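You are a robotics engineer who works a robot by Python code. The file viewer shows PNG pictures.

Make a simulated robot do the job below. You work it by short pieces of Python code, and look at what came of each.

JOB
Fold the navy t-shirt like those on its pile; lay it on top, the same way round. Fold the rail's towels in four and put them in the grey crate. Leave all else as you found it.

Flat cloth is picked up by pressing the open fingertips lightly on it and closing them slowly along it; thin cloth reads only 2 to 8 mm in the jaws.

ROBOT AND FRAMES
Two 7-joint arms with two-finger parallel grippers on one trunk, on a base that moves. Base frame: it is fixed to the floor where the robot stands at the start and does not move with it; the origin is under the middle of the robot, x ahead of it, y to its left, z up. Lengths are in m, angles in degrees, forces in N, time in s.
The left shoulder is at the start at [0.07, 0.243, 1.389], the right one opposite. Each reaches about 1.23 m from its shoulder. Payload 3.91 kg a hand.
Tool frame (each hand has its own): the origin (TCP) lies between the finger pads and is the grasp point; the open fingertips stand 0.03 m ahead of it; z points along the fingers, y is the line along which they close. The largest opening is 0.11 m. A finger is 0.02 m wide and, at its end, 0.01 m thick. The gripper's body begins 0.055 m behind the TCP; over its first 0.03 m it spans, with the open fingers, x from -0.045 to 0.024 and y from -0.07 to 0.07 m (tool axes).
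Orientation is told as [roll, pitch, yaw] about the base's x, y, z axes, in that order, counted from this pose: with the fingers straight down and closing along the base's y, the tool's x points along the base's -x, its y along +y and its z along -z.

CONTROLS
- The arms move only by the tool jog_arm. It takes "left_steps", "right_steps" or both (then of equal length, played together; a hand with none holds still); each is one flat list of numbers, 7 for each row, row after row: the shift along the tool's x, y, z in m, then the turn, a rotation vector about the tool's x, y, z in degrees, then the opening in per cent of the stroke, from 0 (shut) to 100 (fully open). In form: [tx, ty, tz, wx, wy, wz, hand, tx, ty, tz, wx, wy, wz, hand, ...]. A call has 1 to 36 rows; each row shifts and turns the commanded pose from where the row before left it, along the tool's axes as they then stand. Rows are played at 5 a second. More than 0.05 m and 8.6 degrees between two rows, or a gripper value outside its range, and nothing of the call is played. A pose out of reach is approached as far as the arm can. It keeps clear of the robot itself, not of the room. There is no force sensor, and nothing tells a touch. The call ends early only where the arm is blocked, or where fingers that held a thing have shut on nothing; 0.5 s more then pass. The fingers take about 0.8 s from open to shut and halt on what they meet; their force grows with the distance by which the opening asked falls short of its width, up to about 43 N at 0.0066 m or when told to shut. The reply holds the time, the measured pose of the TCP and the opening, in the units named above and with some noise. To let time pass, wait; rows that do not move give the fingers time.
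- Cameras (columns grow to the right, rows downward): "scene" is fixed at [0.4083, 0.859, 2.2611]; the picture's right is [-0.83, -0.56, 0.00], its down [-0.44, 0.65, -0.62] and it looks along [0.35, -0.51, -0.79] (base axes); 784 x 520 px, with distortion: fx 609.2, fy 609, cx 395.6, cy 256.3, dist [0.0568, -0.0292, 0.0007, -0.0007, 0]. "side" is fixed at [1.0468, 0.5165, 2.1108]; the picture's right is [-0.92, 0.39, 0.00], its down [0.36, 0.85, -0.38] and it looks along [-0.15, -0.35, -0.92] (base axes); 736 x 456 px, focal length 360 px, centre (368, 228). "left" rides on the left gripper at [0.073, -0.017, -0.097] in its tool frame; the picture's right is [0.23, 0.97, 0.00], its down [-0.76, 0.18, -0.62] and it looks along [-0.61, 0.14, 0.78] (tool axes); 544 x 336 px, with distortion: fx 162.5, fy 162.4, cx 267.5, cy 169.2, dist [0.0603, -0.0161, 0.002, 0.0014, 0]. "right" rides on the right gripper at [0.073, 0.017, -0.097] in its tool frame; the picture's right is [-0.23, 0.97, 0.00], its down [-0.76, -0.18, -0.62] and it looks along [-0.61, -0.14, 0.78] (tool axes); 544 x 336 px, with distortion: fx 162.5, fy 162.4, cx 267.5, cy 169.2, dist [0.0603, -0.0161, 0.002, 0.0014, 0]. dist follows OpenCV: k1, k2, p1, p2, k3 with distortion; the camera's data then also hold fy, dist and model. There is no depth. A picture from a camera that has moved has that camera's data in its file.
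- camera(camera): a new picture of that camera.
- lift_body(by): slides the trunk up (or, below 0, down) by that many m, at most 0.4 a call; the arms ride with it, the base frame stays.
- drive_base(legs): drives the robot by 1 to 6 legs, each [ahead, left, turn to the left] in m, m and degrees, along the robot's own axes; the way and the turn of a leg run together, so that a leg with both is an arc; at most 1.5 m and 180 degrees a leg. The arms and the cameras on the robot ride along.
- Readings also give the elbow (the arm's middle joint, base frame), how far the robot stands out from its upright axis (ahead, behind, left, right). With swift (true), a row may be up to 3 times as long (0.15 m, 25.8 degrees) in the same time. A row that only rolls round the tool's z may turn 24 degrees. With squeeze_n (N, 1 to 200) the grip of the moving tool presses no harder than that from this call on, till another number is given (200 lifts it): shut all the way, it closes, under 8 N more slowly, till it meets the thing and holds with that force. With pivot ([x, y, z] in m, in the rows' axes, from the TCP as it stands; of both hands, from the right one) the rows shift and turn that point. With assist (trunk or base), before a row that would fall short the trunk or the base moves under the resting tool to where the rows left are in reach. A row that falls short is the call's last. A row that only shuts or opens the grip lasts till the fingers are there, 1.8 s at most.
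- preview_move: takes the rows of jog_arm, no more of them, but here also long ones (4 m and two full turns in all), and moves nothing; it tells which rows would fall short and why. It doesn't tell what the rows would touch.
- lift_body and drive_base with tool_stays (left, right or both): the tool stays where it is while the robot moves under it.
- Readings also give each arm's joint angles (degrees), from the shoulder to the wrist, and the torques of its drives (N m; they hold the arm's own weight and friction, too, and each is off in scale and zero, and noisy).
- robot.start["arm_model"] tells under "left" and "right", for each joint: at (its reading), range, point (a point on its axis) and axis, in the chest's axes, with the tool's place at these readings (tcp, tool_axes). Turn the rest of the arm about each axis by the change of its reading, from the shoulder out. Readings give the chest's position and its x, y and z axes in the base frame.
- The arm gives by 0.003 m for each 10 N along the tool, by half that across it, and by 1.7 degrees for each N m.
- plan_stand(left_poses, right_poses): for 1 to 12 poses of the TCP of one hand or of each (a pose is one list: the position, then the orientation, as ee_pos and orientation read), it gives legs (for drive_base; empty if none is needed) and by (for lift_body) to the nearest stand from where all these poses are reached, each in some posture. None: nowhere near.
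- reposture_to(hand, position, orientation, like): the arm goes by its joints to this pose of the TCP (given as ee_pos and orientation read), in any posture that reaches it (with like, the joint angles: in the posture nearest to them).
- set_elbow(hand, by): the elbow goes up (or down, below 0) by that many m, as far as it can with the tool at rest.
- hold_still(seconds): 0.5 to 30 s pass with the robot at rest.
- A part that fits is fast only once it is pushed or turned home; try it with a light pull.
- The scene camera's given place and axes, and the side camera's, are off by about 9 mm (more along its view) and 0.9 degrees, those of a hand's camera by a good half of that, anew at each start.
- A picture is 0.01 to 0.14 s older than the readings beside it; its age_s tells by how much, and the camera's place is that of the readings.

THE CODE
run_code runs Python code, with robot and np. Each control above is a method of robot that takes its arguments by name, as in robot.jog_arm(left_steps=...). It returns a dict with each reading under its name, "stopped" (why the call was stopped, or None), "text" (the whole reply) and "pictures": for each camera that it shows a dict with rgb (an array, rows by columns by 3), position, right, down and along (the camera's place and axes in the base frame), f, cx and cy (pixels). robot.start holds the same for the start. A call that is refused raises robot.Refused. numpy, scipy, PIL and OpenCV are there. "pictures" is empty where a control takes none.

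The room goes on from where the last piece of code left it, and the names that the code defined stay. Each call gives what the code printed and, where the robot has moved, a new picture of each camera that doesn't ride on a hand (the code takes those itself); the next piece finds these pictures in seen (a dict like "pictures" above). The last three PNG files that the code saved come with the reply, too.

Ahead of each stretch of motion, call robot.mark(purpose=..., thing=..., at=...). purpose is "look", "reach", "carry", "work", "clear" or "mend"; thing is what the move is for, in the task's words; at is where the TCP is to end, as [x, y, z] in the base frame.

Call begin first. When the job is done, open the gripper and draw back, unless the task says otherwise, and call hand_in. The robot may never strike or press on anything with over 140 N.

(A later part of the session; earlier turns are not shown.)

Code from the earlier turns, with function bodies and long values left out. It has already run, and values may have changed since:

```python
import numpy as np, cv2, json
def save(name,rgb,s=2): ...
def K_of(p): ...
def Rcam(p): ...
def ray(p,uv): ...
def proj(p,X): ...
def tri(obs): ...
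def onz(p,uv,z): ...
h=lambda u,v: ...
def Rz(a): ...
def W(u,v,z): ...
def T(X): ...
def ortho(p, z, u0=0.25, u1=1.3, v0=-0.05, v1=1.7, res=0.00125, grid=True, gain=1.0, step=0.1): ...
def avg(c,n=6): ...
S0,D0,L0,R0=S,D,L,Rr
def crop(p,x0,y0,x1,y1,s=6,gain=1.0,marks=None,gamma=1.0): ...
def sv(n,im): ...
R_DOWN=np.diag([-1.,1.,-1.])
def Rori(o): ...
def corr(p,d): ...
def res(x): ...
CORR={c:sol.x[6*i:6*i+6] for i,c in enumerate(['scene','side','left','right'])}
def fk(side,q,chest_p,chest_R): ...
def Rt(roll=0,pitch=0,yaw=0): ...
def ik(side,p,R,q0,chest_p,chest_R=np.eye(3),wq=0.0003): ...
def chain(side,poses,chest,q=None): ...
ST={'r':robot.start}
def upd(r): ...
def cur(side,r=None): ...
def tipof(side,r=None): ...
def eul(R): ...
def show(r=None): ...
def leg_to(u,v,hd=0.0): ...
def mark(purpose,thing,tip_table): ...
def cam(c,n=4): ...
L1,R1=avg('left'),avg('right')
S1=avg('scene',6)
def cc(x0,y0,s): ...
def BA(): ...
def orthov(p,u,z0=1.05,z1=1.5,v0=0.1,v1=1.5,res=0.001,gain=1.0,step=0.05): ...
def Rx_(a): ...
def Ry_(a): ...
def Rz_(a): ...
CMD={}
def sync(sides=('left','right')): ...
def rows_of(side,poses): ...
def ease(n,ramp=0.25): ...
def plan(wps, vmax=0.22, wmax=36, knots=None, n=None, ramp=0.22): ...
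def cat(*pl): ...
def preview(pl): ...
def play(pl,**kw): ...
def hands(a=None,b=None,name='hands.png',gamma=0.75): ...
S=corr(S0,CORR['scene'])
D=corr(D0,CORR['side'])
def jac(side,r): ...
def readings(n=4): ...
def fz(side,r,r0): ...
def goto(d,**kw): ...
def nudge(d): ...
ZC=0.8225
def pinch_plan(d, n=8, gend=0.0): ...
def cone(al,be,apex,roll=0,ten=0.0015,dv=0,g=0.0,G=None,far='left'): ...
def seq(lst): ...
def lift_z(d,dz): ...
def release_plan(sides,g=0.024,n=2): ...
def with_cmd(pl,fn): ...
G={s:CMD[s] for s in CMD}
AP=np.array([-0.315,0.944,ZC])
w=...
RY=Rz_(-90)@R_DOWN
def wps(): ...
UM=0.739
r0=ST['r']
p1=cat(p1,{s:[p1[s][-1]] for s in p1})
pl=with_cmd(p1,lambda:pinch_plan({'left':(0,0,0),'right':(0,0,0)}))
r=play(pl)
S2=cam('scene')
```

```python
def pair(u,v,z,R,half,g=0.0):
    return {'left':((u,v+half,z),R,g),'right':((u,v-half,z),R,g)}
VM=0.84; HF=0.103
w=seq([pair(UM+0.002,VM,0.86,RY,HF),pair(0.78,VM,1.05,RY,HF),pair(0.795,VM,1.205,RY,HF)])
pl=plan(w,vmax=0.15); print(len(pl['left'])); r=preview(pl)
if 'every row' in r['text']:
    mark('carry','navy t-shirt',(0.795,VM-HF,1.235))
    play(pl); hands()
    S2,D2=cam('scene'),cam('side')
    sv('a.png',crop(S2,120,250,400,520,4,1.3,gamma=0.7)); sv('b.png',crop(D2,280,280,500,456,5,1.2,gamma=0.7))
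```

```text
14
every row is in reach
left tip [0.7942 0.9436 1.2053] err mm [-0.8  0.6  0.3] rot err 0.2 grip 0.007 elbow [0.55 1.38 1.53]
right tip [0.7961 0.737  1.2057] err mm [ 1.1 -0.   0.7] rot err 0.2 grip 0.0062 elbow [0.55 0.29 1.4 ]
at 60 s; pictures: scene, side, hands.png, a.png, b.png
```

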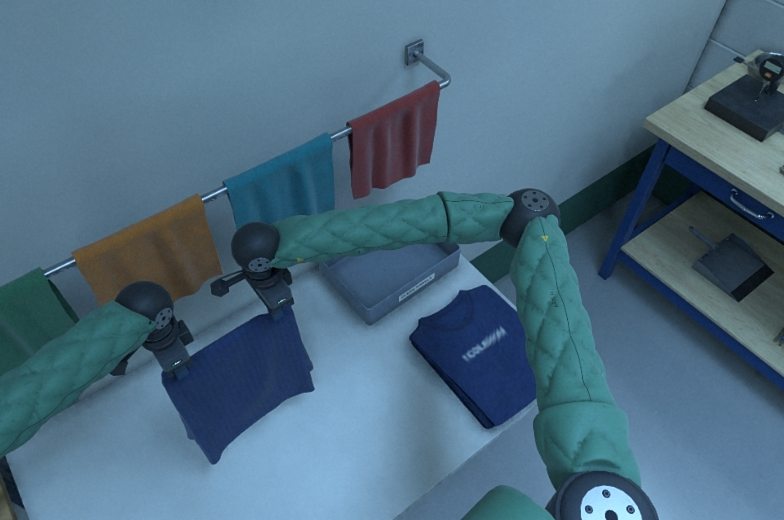

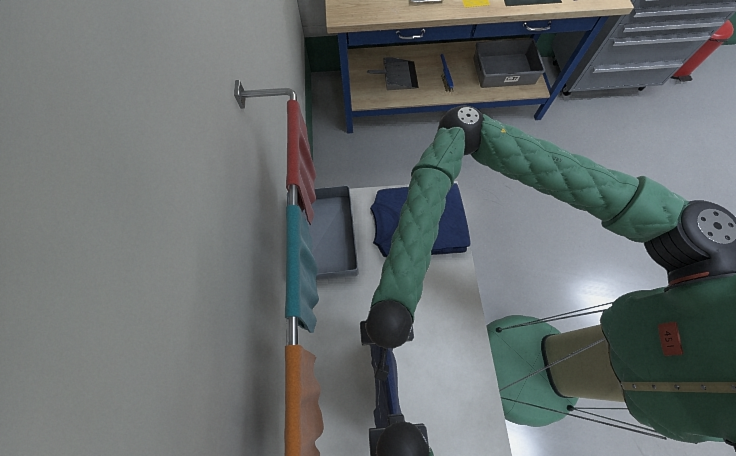

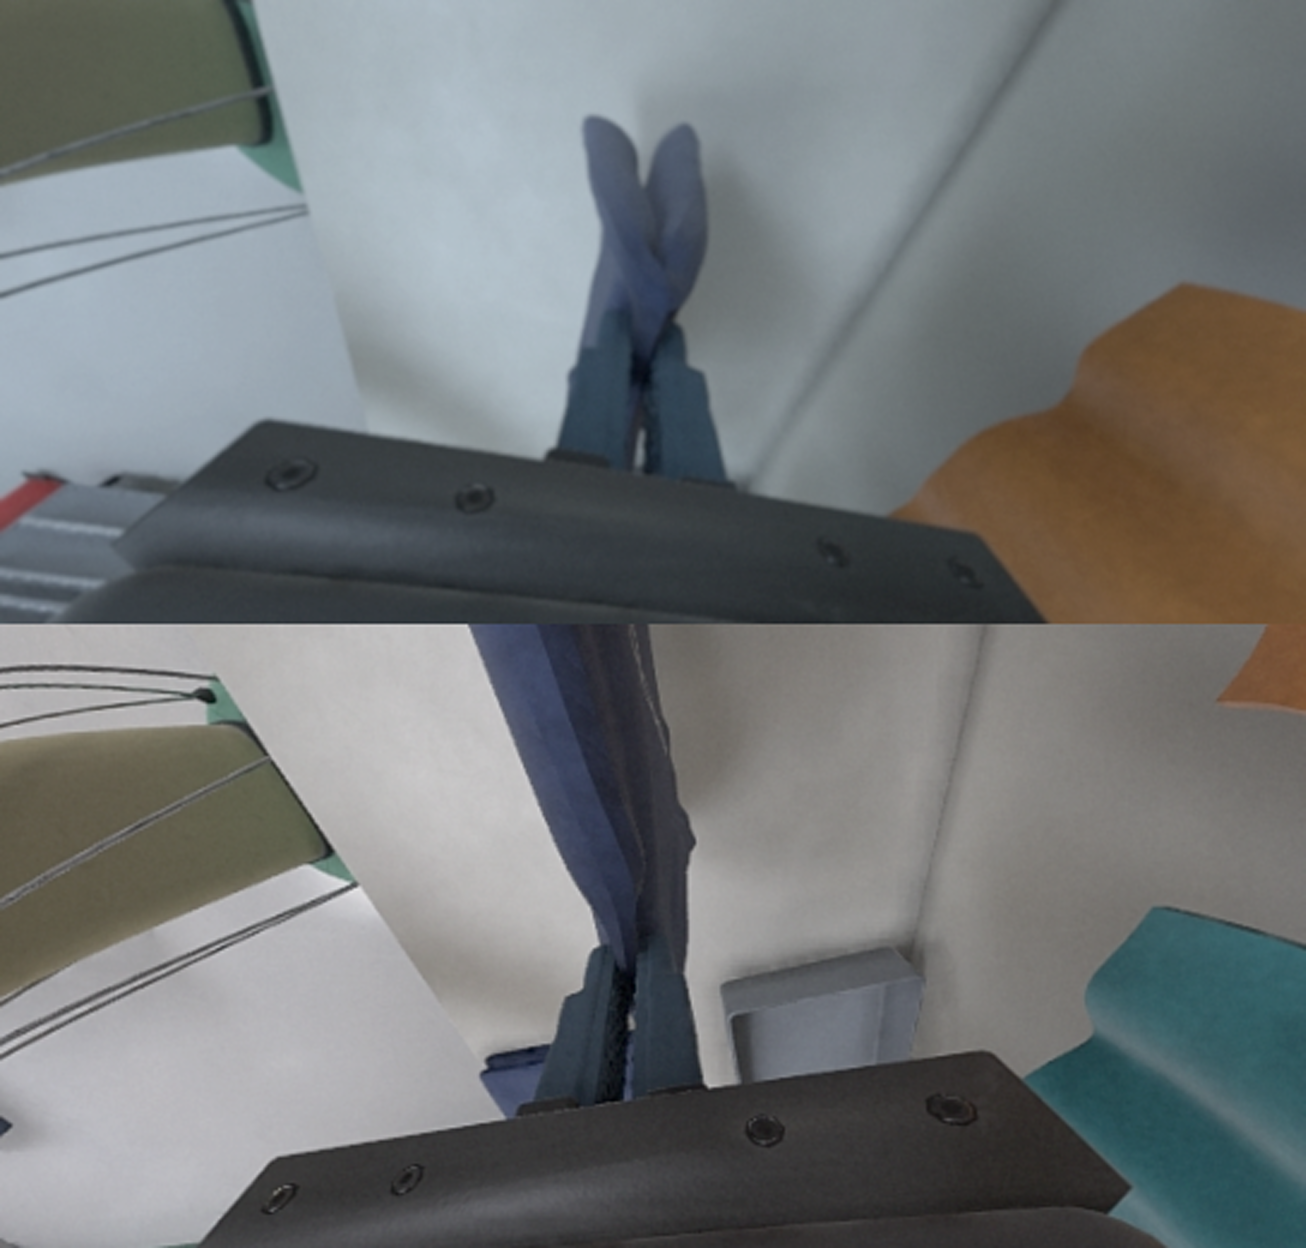

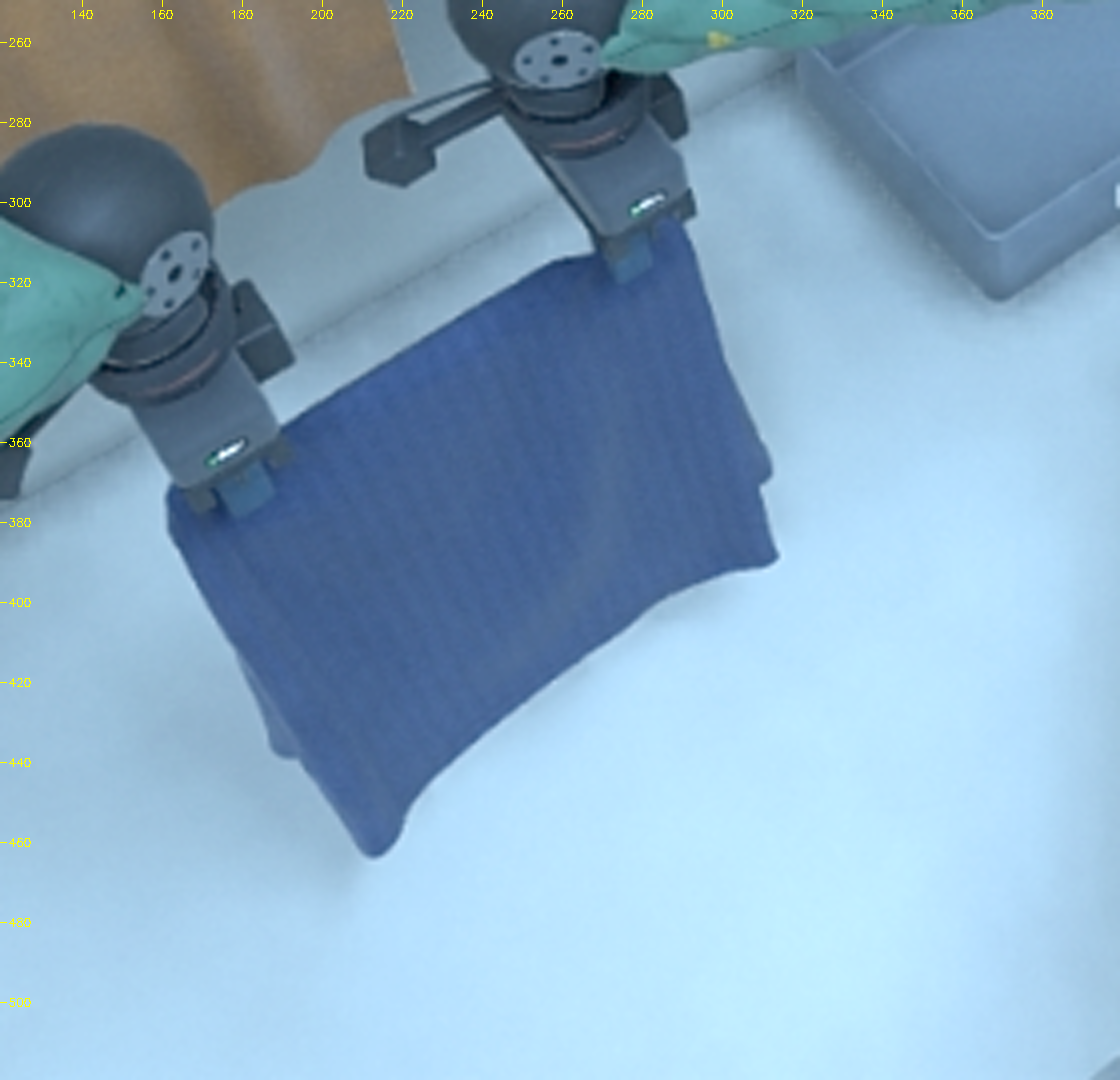

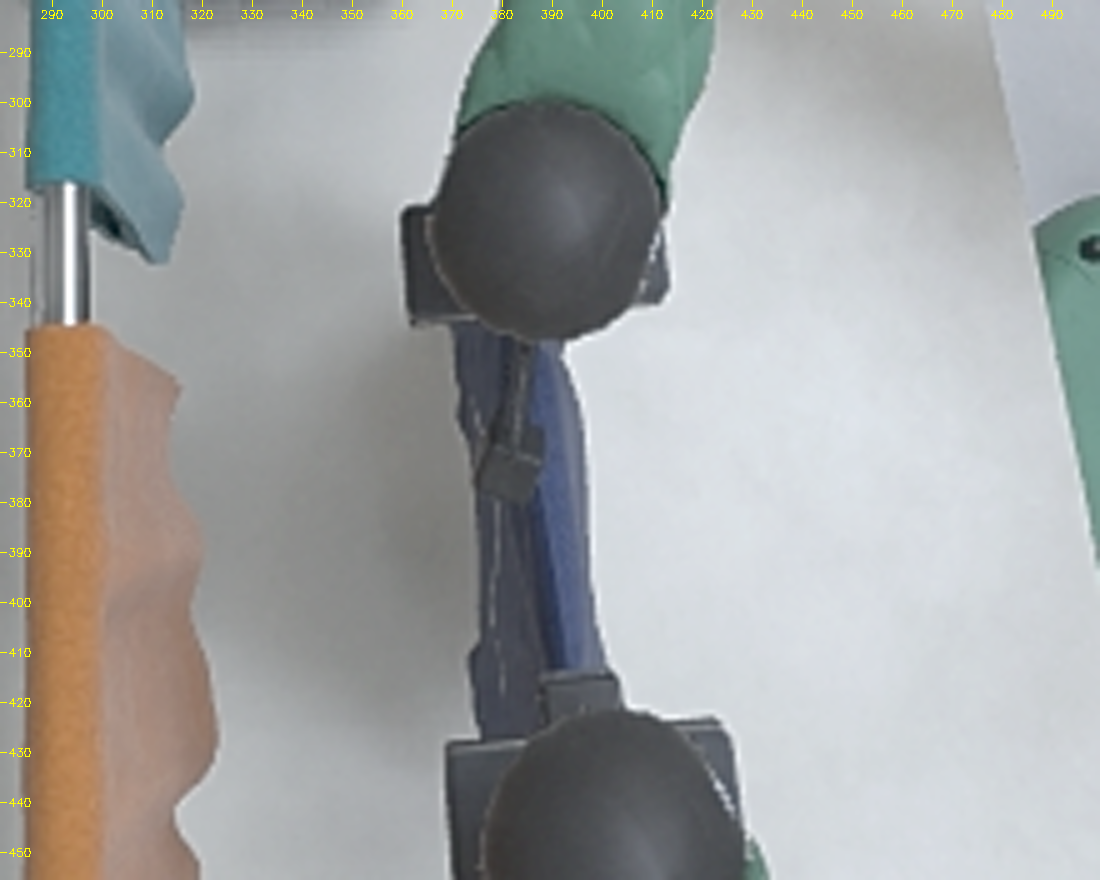

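```python
print('bench leg',T(onz(D,(350,131),0)),'bench edge',T(onz(D,(400,25),0.9)))
def drive(u,v,hd=0.0):
    b0=ST['r']['robot x, y, heading']
    r=upd(robot.drive_base(legs=[leg_to(u,v,hd)])); sync(); show(); return r
mark('carry','navy t-shirt',(0.795,0.278-HF,1.235))
r=drive(0.043,0.8472-0.562)
S2,D2=cam('scene'),cam('side'); hands()
sv('a.png',crop(S2,330,170,620,450,4,1.3,gamma=0.7))
```

```text
bench leg [ 0.8427 -0.8105  0.    ] bench edge [ 0.5625 -0.7077  0.9   ]
left tip [0.7913 0.3814 1.2053] eul [ -0.    0.2 -90.4] grip 0.007 q [110.1, 35.5, -110.8, 106.1, 102.9, -77.3, -23.6] tq [50.01, -4.25, 18.16, -6.19, 0.24, 0.05, -0.02] elbow [0.55 0.81 1.54]
right tip [0.7915 0.1747 1.2055] eul [  0.2   0.1 -90.4] grip 0.0062 q [91.5, 39.3, -87.0, 106.5, -88.4, 93.0, -22.8] tq [45.24, -4.87, 19.93, -1.37, -0.22, -0.26, 0.56] elbow [ 0.54 -0.27  1.4 ]
t 63.6 base [0.0368 0.2885] -0.3000000000000007 chest [0.0529 0.2914 1.388 ]
at 65 s; pictures: scene, side, hands.png, a.png
```

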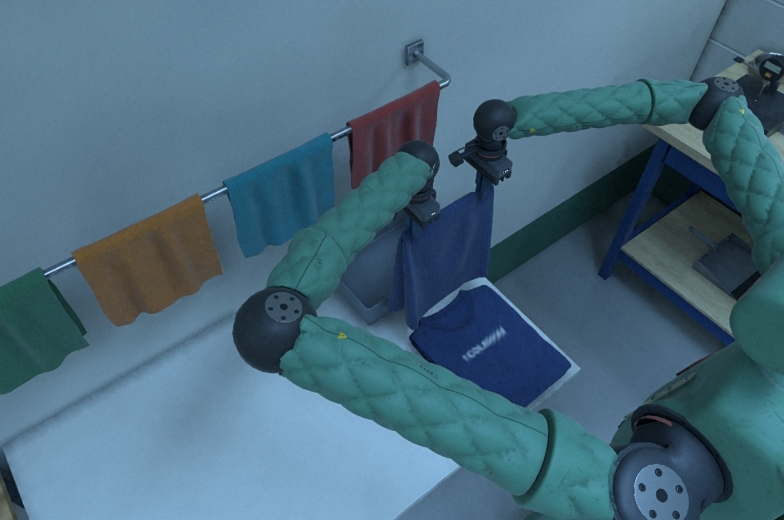

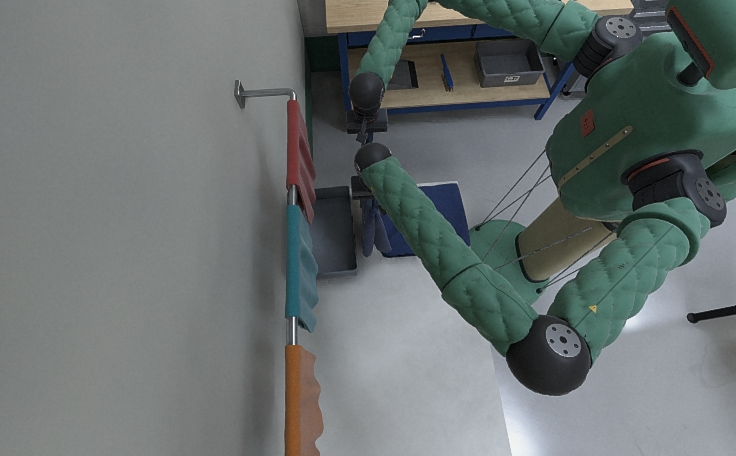

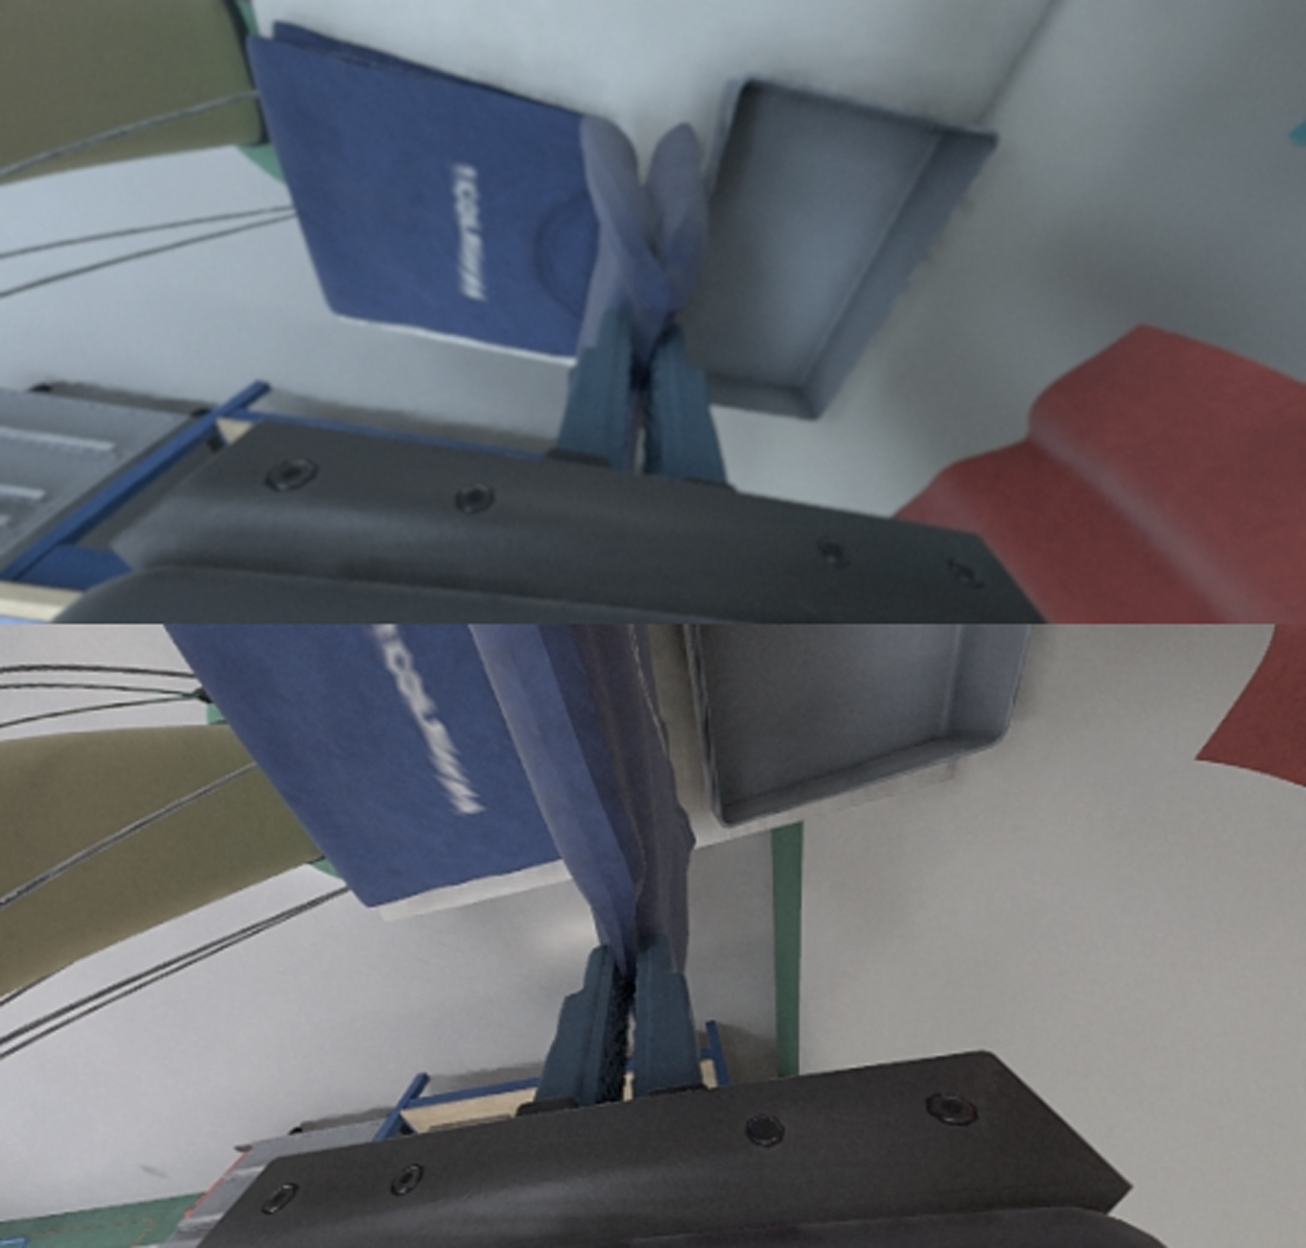

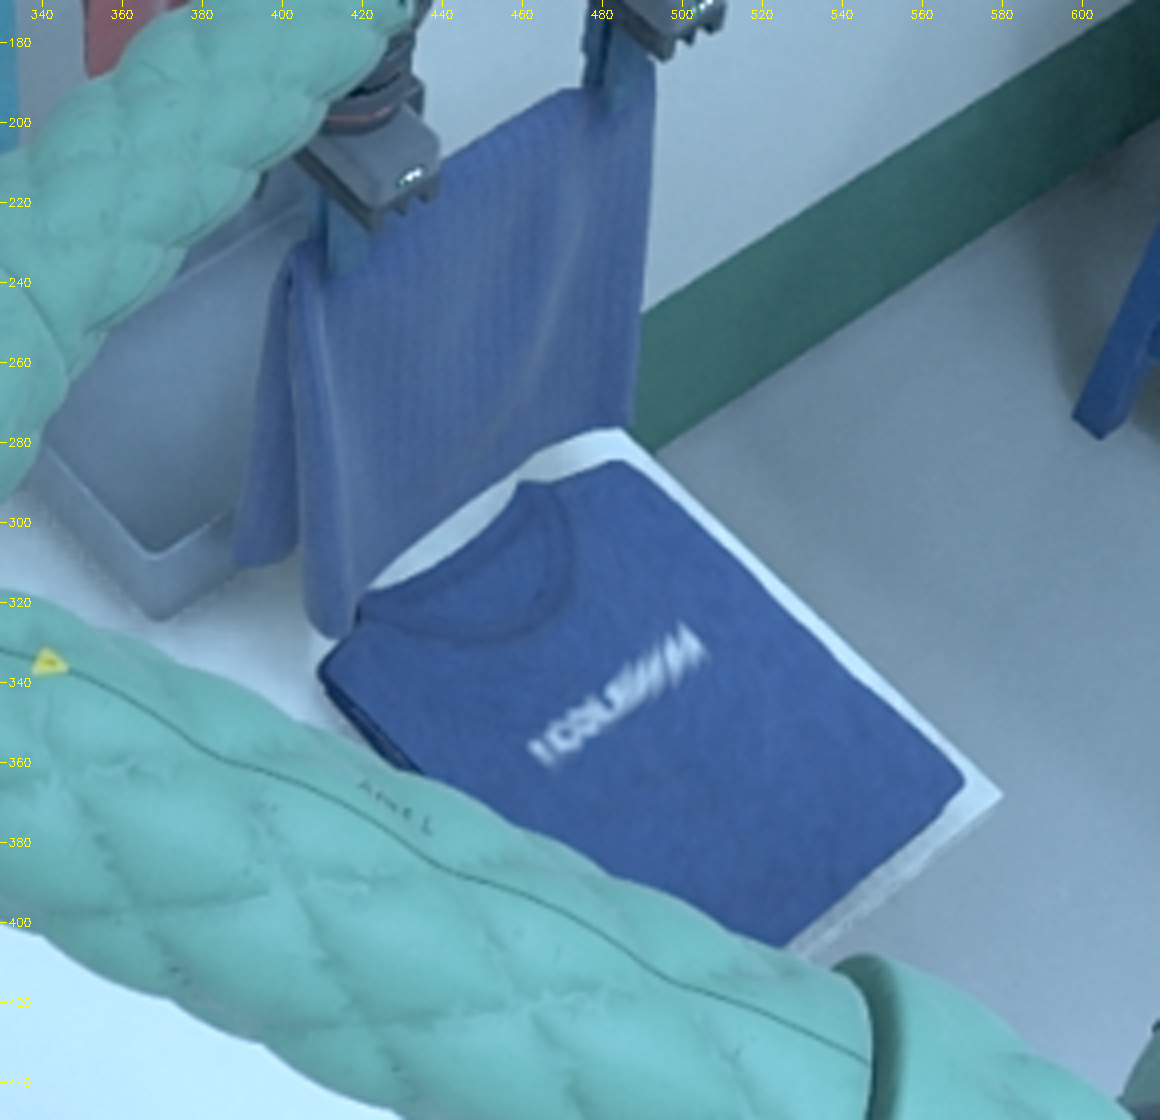

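```python
L4=cam('left'); S1c=corr(S1,CORR['scene']); R0c=corr(R0,CORR['right']); R1c=corr(R1,CORR['right'])
def centroid(p,z):
    im=ortho(p,z,0.55,0.67,0.17,0.39,0.001,grid=False).astype(float).mean(2)
    m=np.clip(im-np.median(im)-15,0,None); ys,xs=np.indices(m.shape)
    return W(0.67-0.001*(m*ys).sum()/m.sum(),0.39-0.001*(m*xs).sum()/m.sum(),z)
o=[(p,proj(p,centroid(p,0.84))[0]) for p in (S1c,D,L4,R0c,R1c)]
X,e=tri(o); print('print on pile',T(X),e)
f=cc(0,0,2.4); g=cc(330,170,4)
X,e=tri([(L4,f(598,116)),(S2,g(332,638))]); print('hem left corner',T(X),e)
X,e=tri([(L4,f(688,124)),(S2,g(245,566))]); print('left shoulder',T(X),e)
z=0.84
sv('a.png',np.hstack([ortho(p,z,0.38,0.86,0.08,0.5,0.001,step=0.05,gain=1.4) for p in (S1c,D,L4)]))
```

```text
print on pile [0.6079 0.2703 0.8503] [0.0011, 0.0023, 0.0051, 0.0027, 0.0004]
hem left corner [0.7352 0.4244 0.9075] [0.0064, 0.0064]
left shoulder [0.811  0.437  0.9126] [0.0064, 0.0064]
at 65 s; pictures: a.png
```

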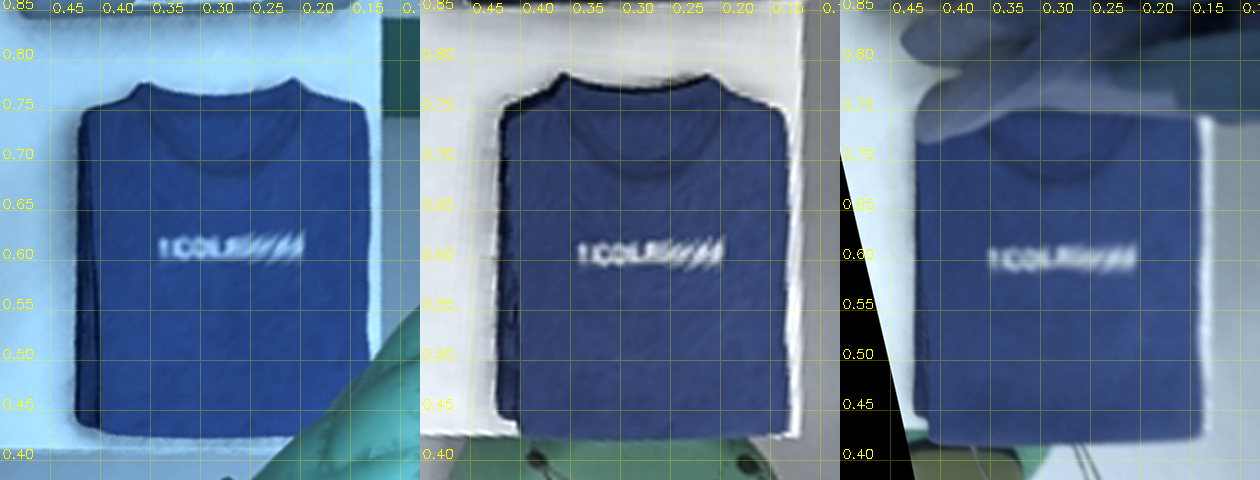

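```python
VP=0.274
path=[(0.812,1.172,0),(0.808,1.141,0),(0.75,1.134,-3),(0.68,1.105,-7),(0.615,1.052,-11),(0.52,0.95,-18),(0.482,0.903,-22),(0.446,0.870,-25)]
w=seq([pair(u,VP,z,Ry_(a)@RY,HF) for u,z,a in path])
pl=plan(w,vmax=0.12); print(len(pl['left'])); r=preview(pl)
if 'every row' in r['text']:
    mark('carry','navy t-shirt',(0.434,VP-HF,0.897))
    play(pl); L5,R5=cam('left'),cam('right'); hands(L5,R5)
    S2,D2=cam('scene'),cam('side')
    sv('a.png',np.hstack([ortho(p,0.86,0.38,0.9,0.08,0.5,0.001,step=0.05,gain=1.4) for p in (S2,D2,L5)]))
```

```text
28
every row is in reach
left tip [0.4457 0.3756 0.8707] err mm [-0.3 -1.4  0.7] rot err 0.4 grip 0.007 elbow [0.55 0.8  1.23]
right tip [0.4461 0.1709 0.8719] err mm [ 0.1 -0.1  1.9] rot err 0.3 grip 0.0062 elbow [ 0.45 -0.31  1.17]
at 71 s; pictures: scene, side, hands.png, a.png
```

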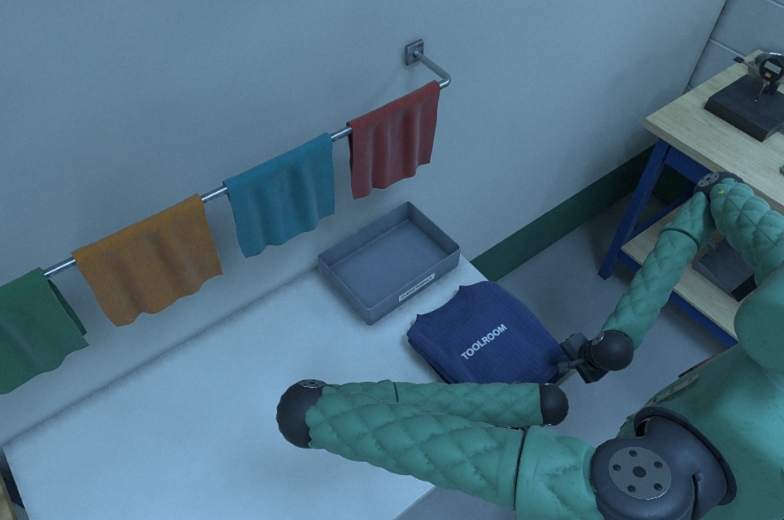

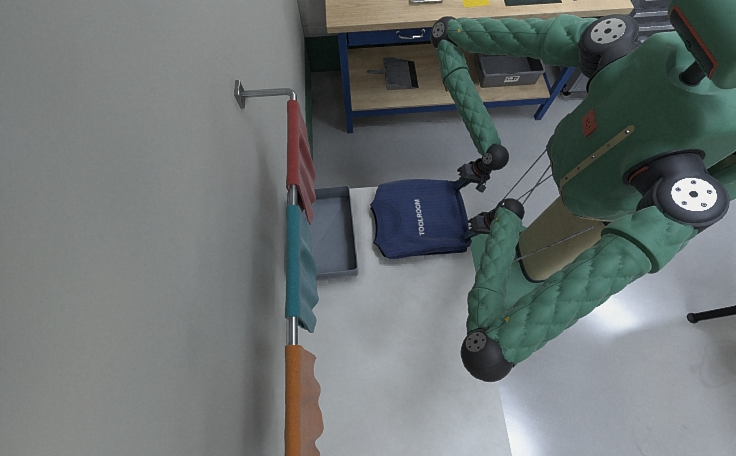

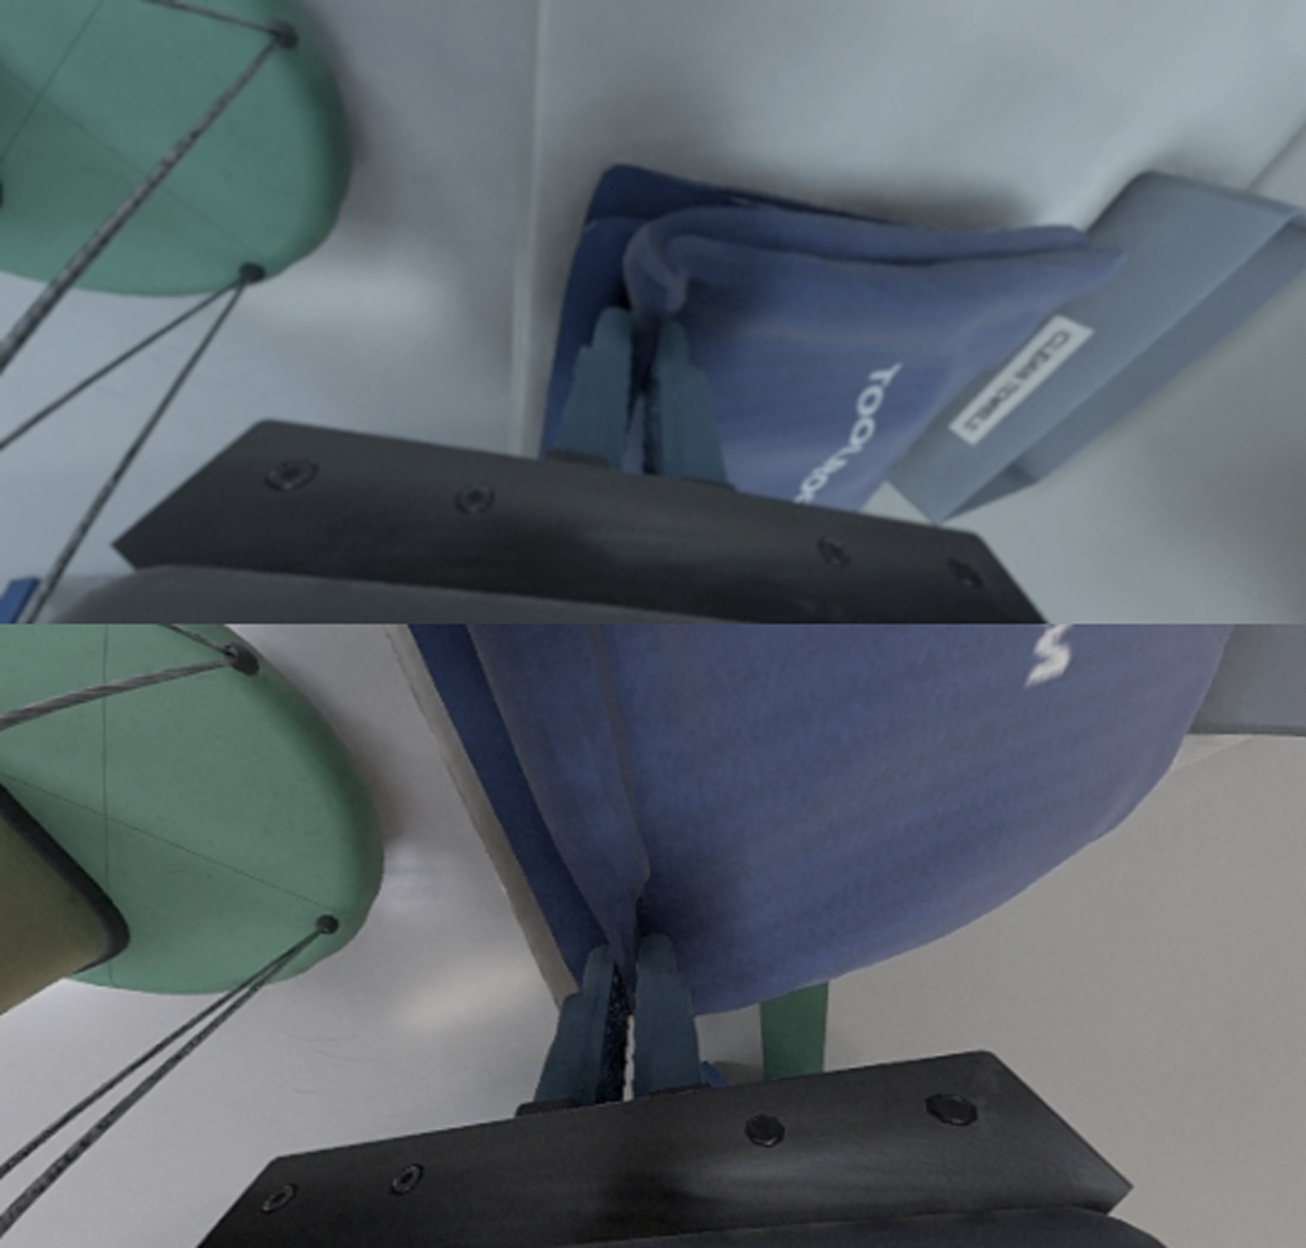

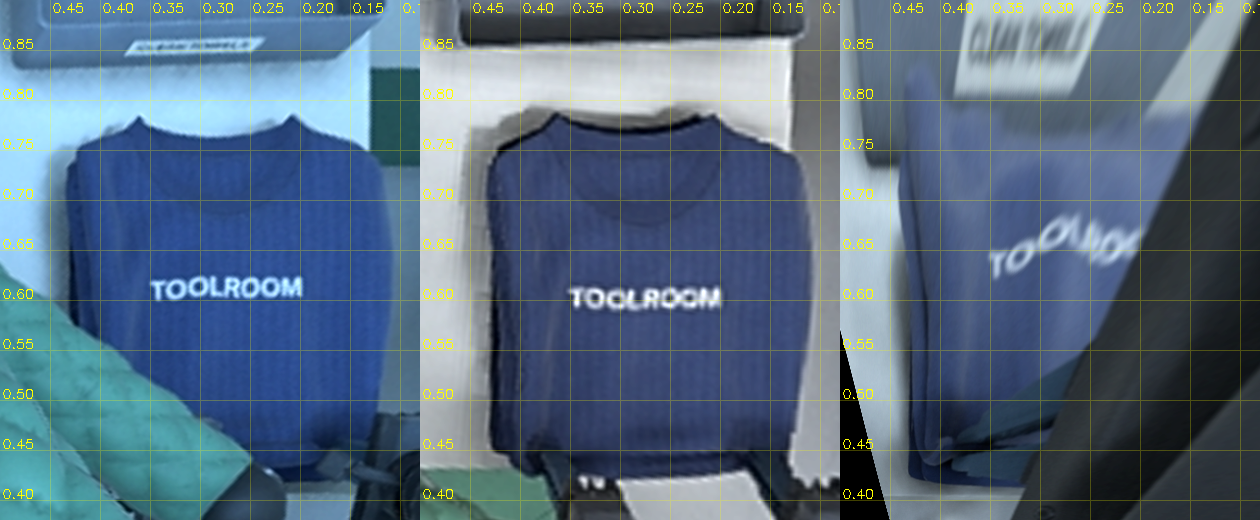

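```python
UR=0.976; TV={'red':0.298,'teal':0.587,'orange':0.876,'green':1.165}; HT=0.088
def wps():
    w=seq([pair(0.424,VP,0.912,Ry_(-25)@RY,HF,0.03),pair(0.50,VP+0.005,1.08,Ry_(-18)@RY,0.10,0.04),pair(0.80,0.293,1.44,Ry_(-5)@RY,0.09,0.048),pair(0.92,TV['red'],1.485,RY,HT,0.048),pair(UR,TV['red'],1.452,RY,HT,0.048)])
    return plan(w,vmax=0.22)
pl=with_cmd(release_plan(['left','right'],g=0.028,n=3),wps); print(len(pl['left'])); r=preview(pl)
if 'every row' in r['text']:
    mark('reach','red towel',(UR,TV['red']-HT,1.482))
    play(pl); show()
    L6,R6=cam('left'),cam('right'); hands(L6,R6)
    S2,D2=cam('scene'),cam('side')
    sv('a.png',np.hstack([ortho(p,0.87,0.38,0.9,0.08,0.5,0.001,step=0.05,gain=1.4) for p in (S2,D2,L6)]))
    sv('b.png',crop(S2,390,250,600,450,6,1.3,gamma=0.7))
```

```text
27
left hand would fall short: row 6, 7, 8, 9, 10, 11, 12, 13, 14, 15, 16, 17, 18 (row 6: joint 4 at its end (1 is at the shoulder); short by 0.016 m and 0.0 degrees; another posture of the arm reaches the last pose; with assist the robot looks for a place from which the rows are in reach)
right hand would fall short: row 5, 6, 7, 8, 9, 10, 11, 12, 13, 14, 15, 16, 17, 18 (row 5: joint 4, 5 at its end (1 is at the shoulder); short by 0.004 m and 0.0 degrees; another posture of the arm reaches the last pose; with assist the robot looks for a place from which the rows are in reach)
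at 71 s; pictures: scene, side
```

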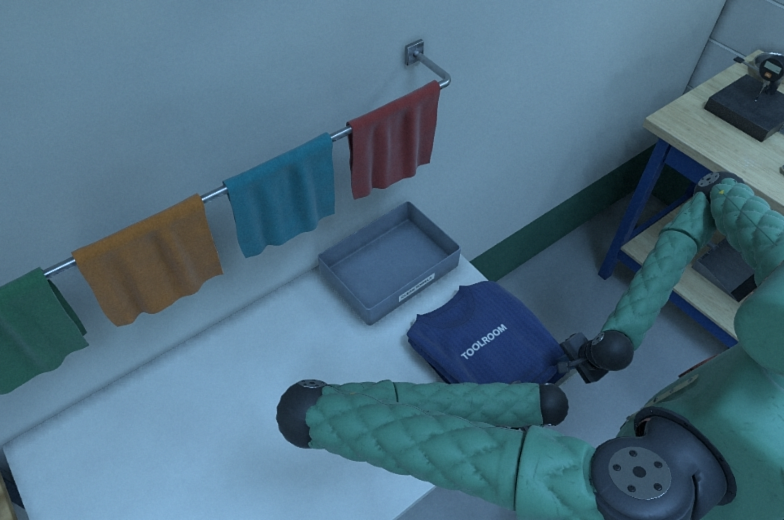

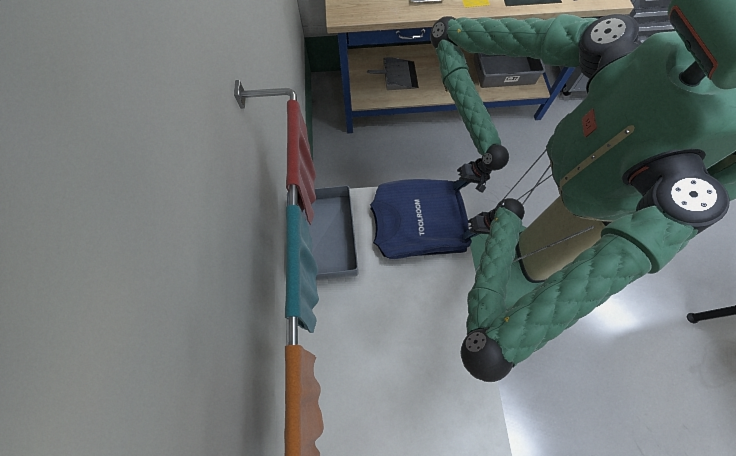

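```python
def wps():
    w=seq([pair(0.428,VP,0.912,Ry_(-11)@RY,HF,0.03),pair(0.52,VP+0.004,1.02,Ry_(-2)@RY,0.10,0.04),pair(0.80,0.293,1.42,RY,0.09,0.048),pair(0.92,TV['red'],1.485,RY,HT,0.048),pair(UR,TV['red'],1.452,RY,HT,0.048)])
    return plan(w,vmax=0.22)
pl=with_cmd(release_plan(['left','right'],g=0.028,n=3),wps); print(len(pl['left'])); r=preview(pl)
if 'every row' in r['text']:
    mark('reach','red towel',(UR,TV['red']-HT,1.482))
    play(pl); show()
    L6,R6=cam('left'),cam('right'); hands(L6,R6)
    S2,D2=cam('scene'),cam('side')
    sv('a.png',np.hstack([ortho(p,0.87,0.38,0.9,0.08,0.5,0.001,step=0.05,gain=1.4) for p in (S2,D2,L6)]))
    sv('b.png',crop(S2,390,250,600,450,6,1.3,gamma=0.7))
```

```text
30
every row is in reach
left tip [0.9777 0.384  1.4512] err mm [ 1.7 -2.  -0.8] rot err 0.1 grip 0.046 elbow [0.59 0.71 1.58]
right tip [0.9767 0.2071 1.4512] err mm [ 0.7 -2.9 -0.8] rot err 0.2 grip 0.0464 elbow [ 0.59 -0.12  1.56]
left tip [0.9777 0.384  1.4512] eul [  0.   -0.1 -90.1] grip 0.046 q [112.4, 22.9, -96.1, 67.0, 107.6, -99.9, -45.1] tq [58.02, -1.61, 16.68, -6.24, 0.24, 0.16, -0.01] elbow [0.59 0.71 1.58]
right tip [0.9767 0.2071 1.4512] eul [ -0.2   0.1 -90. ] grip 0.0464 q [109.4, 21.1, -90.5, 65.9, -76.2, 102.7, -44.2] tq [55.51, -5.53, 18.52, -4.84, -0.01, -0.01, 0.64] elbow [ 0.59 -0.12  1.56]
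t 83.1 base [0.0369 0.2888] -0.1999999999999993 chest [0.0555 0.2905 1.3886]
at 83 s; pictures: scene, side, hands.png, a.png, b.png
```

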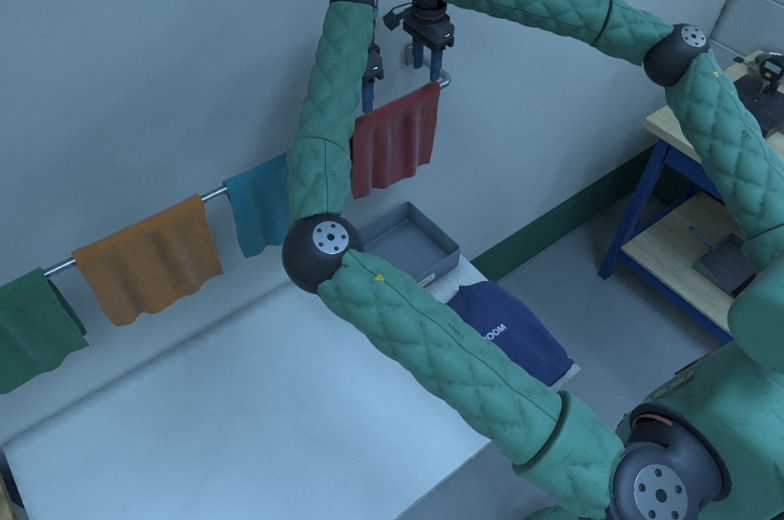

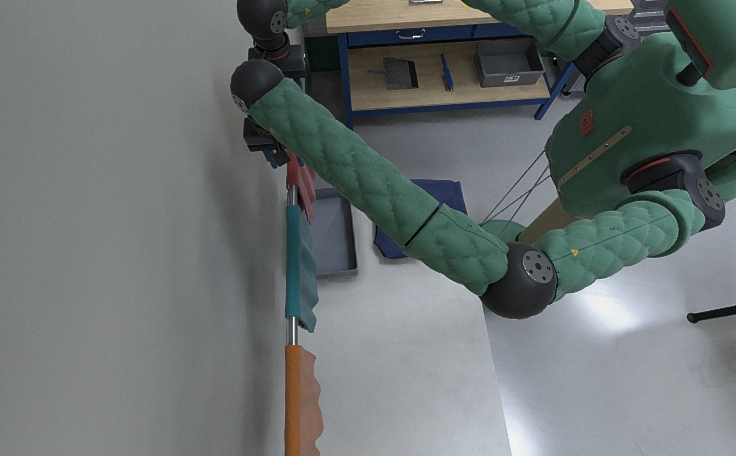

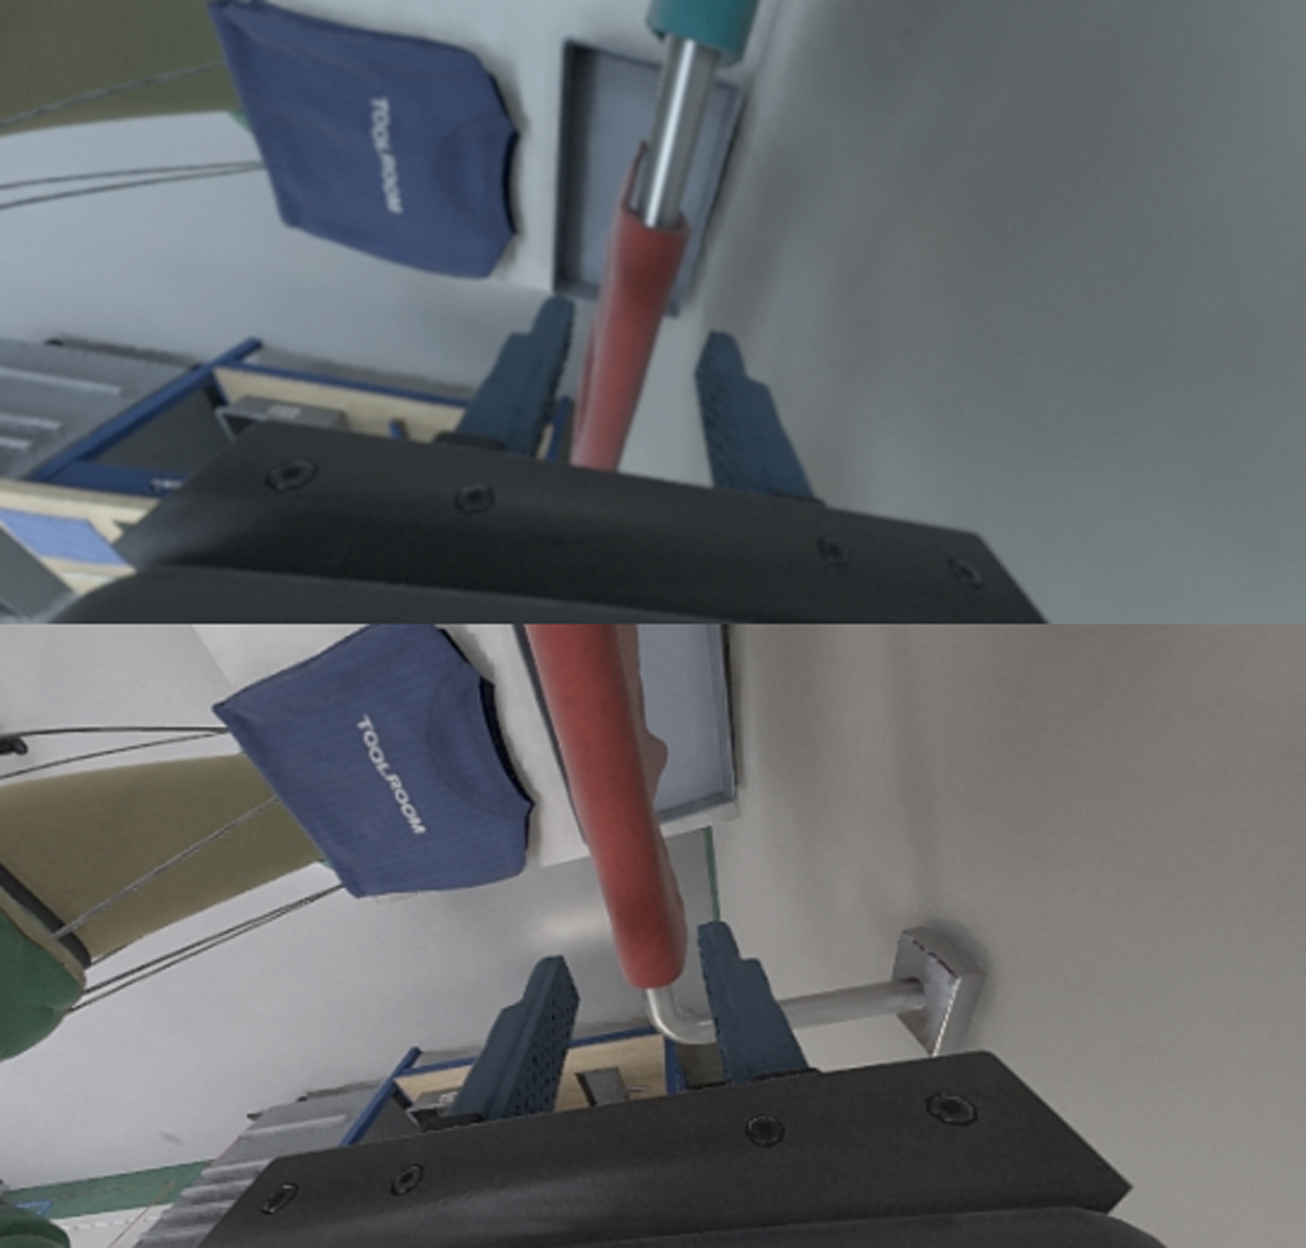

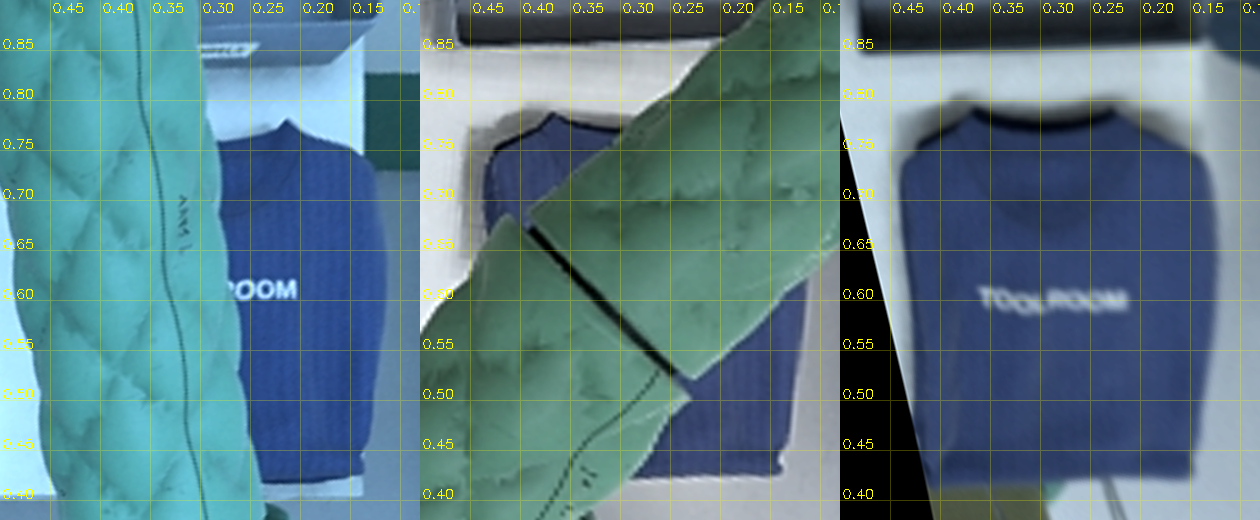

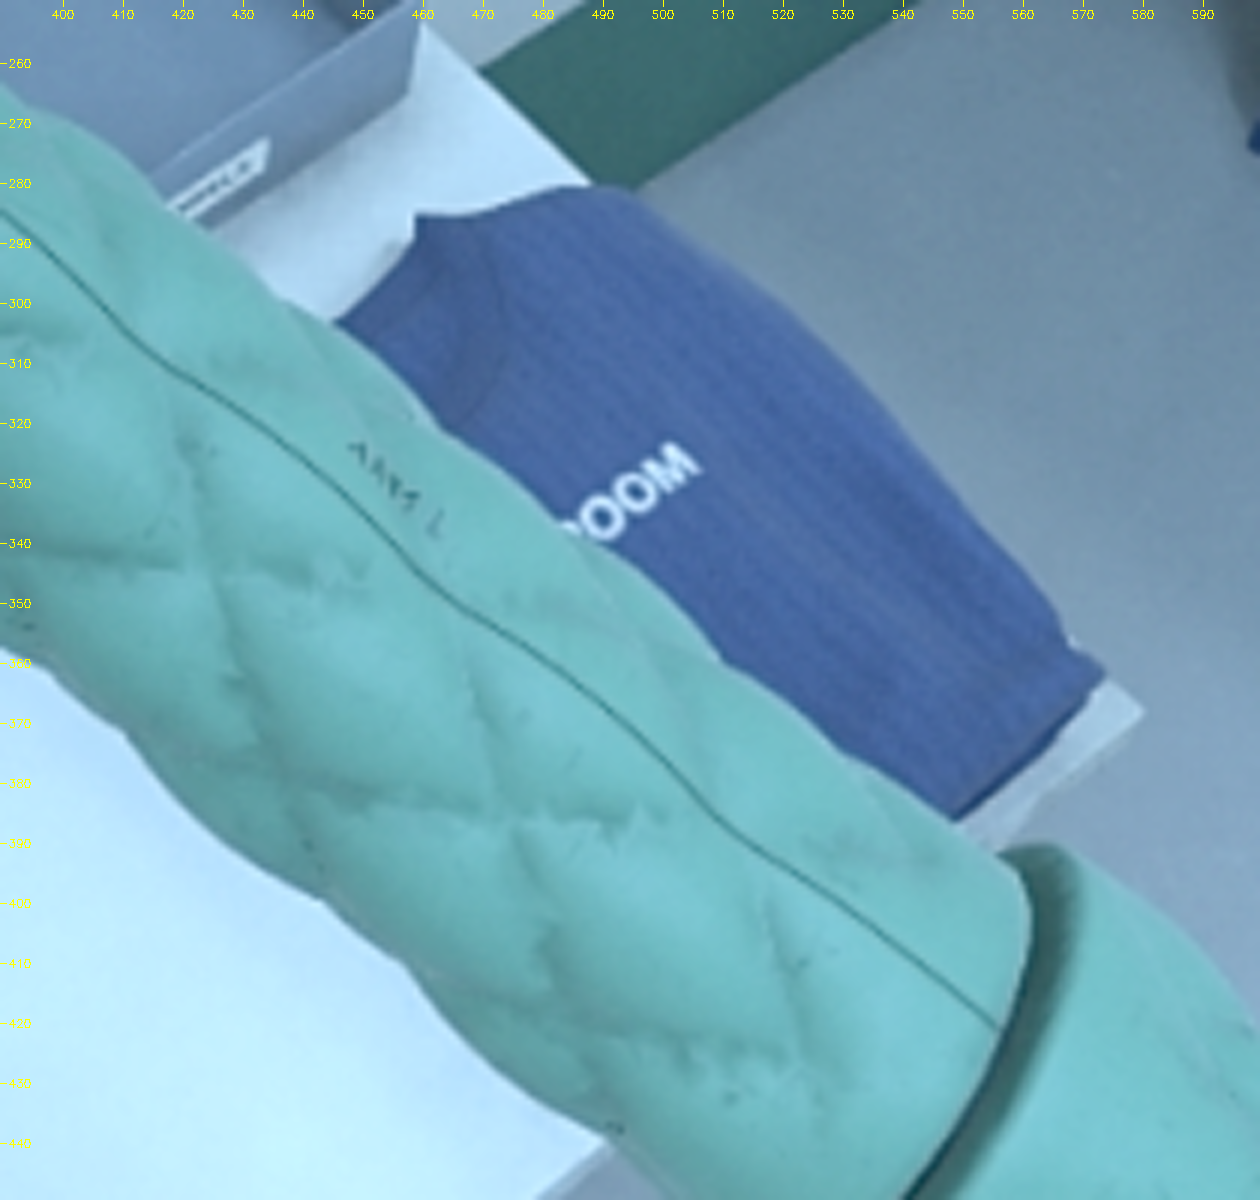

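```python
sv('a.png',np.hstack([ortho(p,0.868,0.38,0.9,0.08,0.5,0.0007,step=0.05,gain=1.4) for p in (R6,L6)]))
sv('b.png',np.hstack([ortho(p,1.405,0.92,1.03,0.12,0.52,0.0005,step=0.02,gain=1.3).transpose(1,0,2).copy() for p in (L6,R6,D,S)]))
sv('c.png',np.hstack([crop(L6,230,0,330,200,5,1.2),crop(R6,200,0,320,200,5,1.2)]))
```

```text
at 83 s; pictures: a.png, b.png, c.png
```

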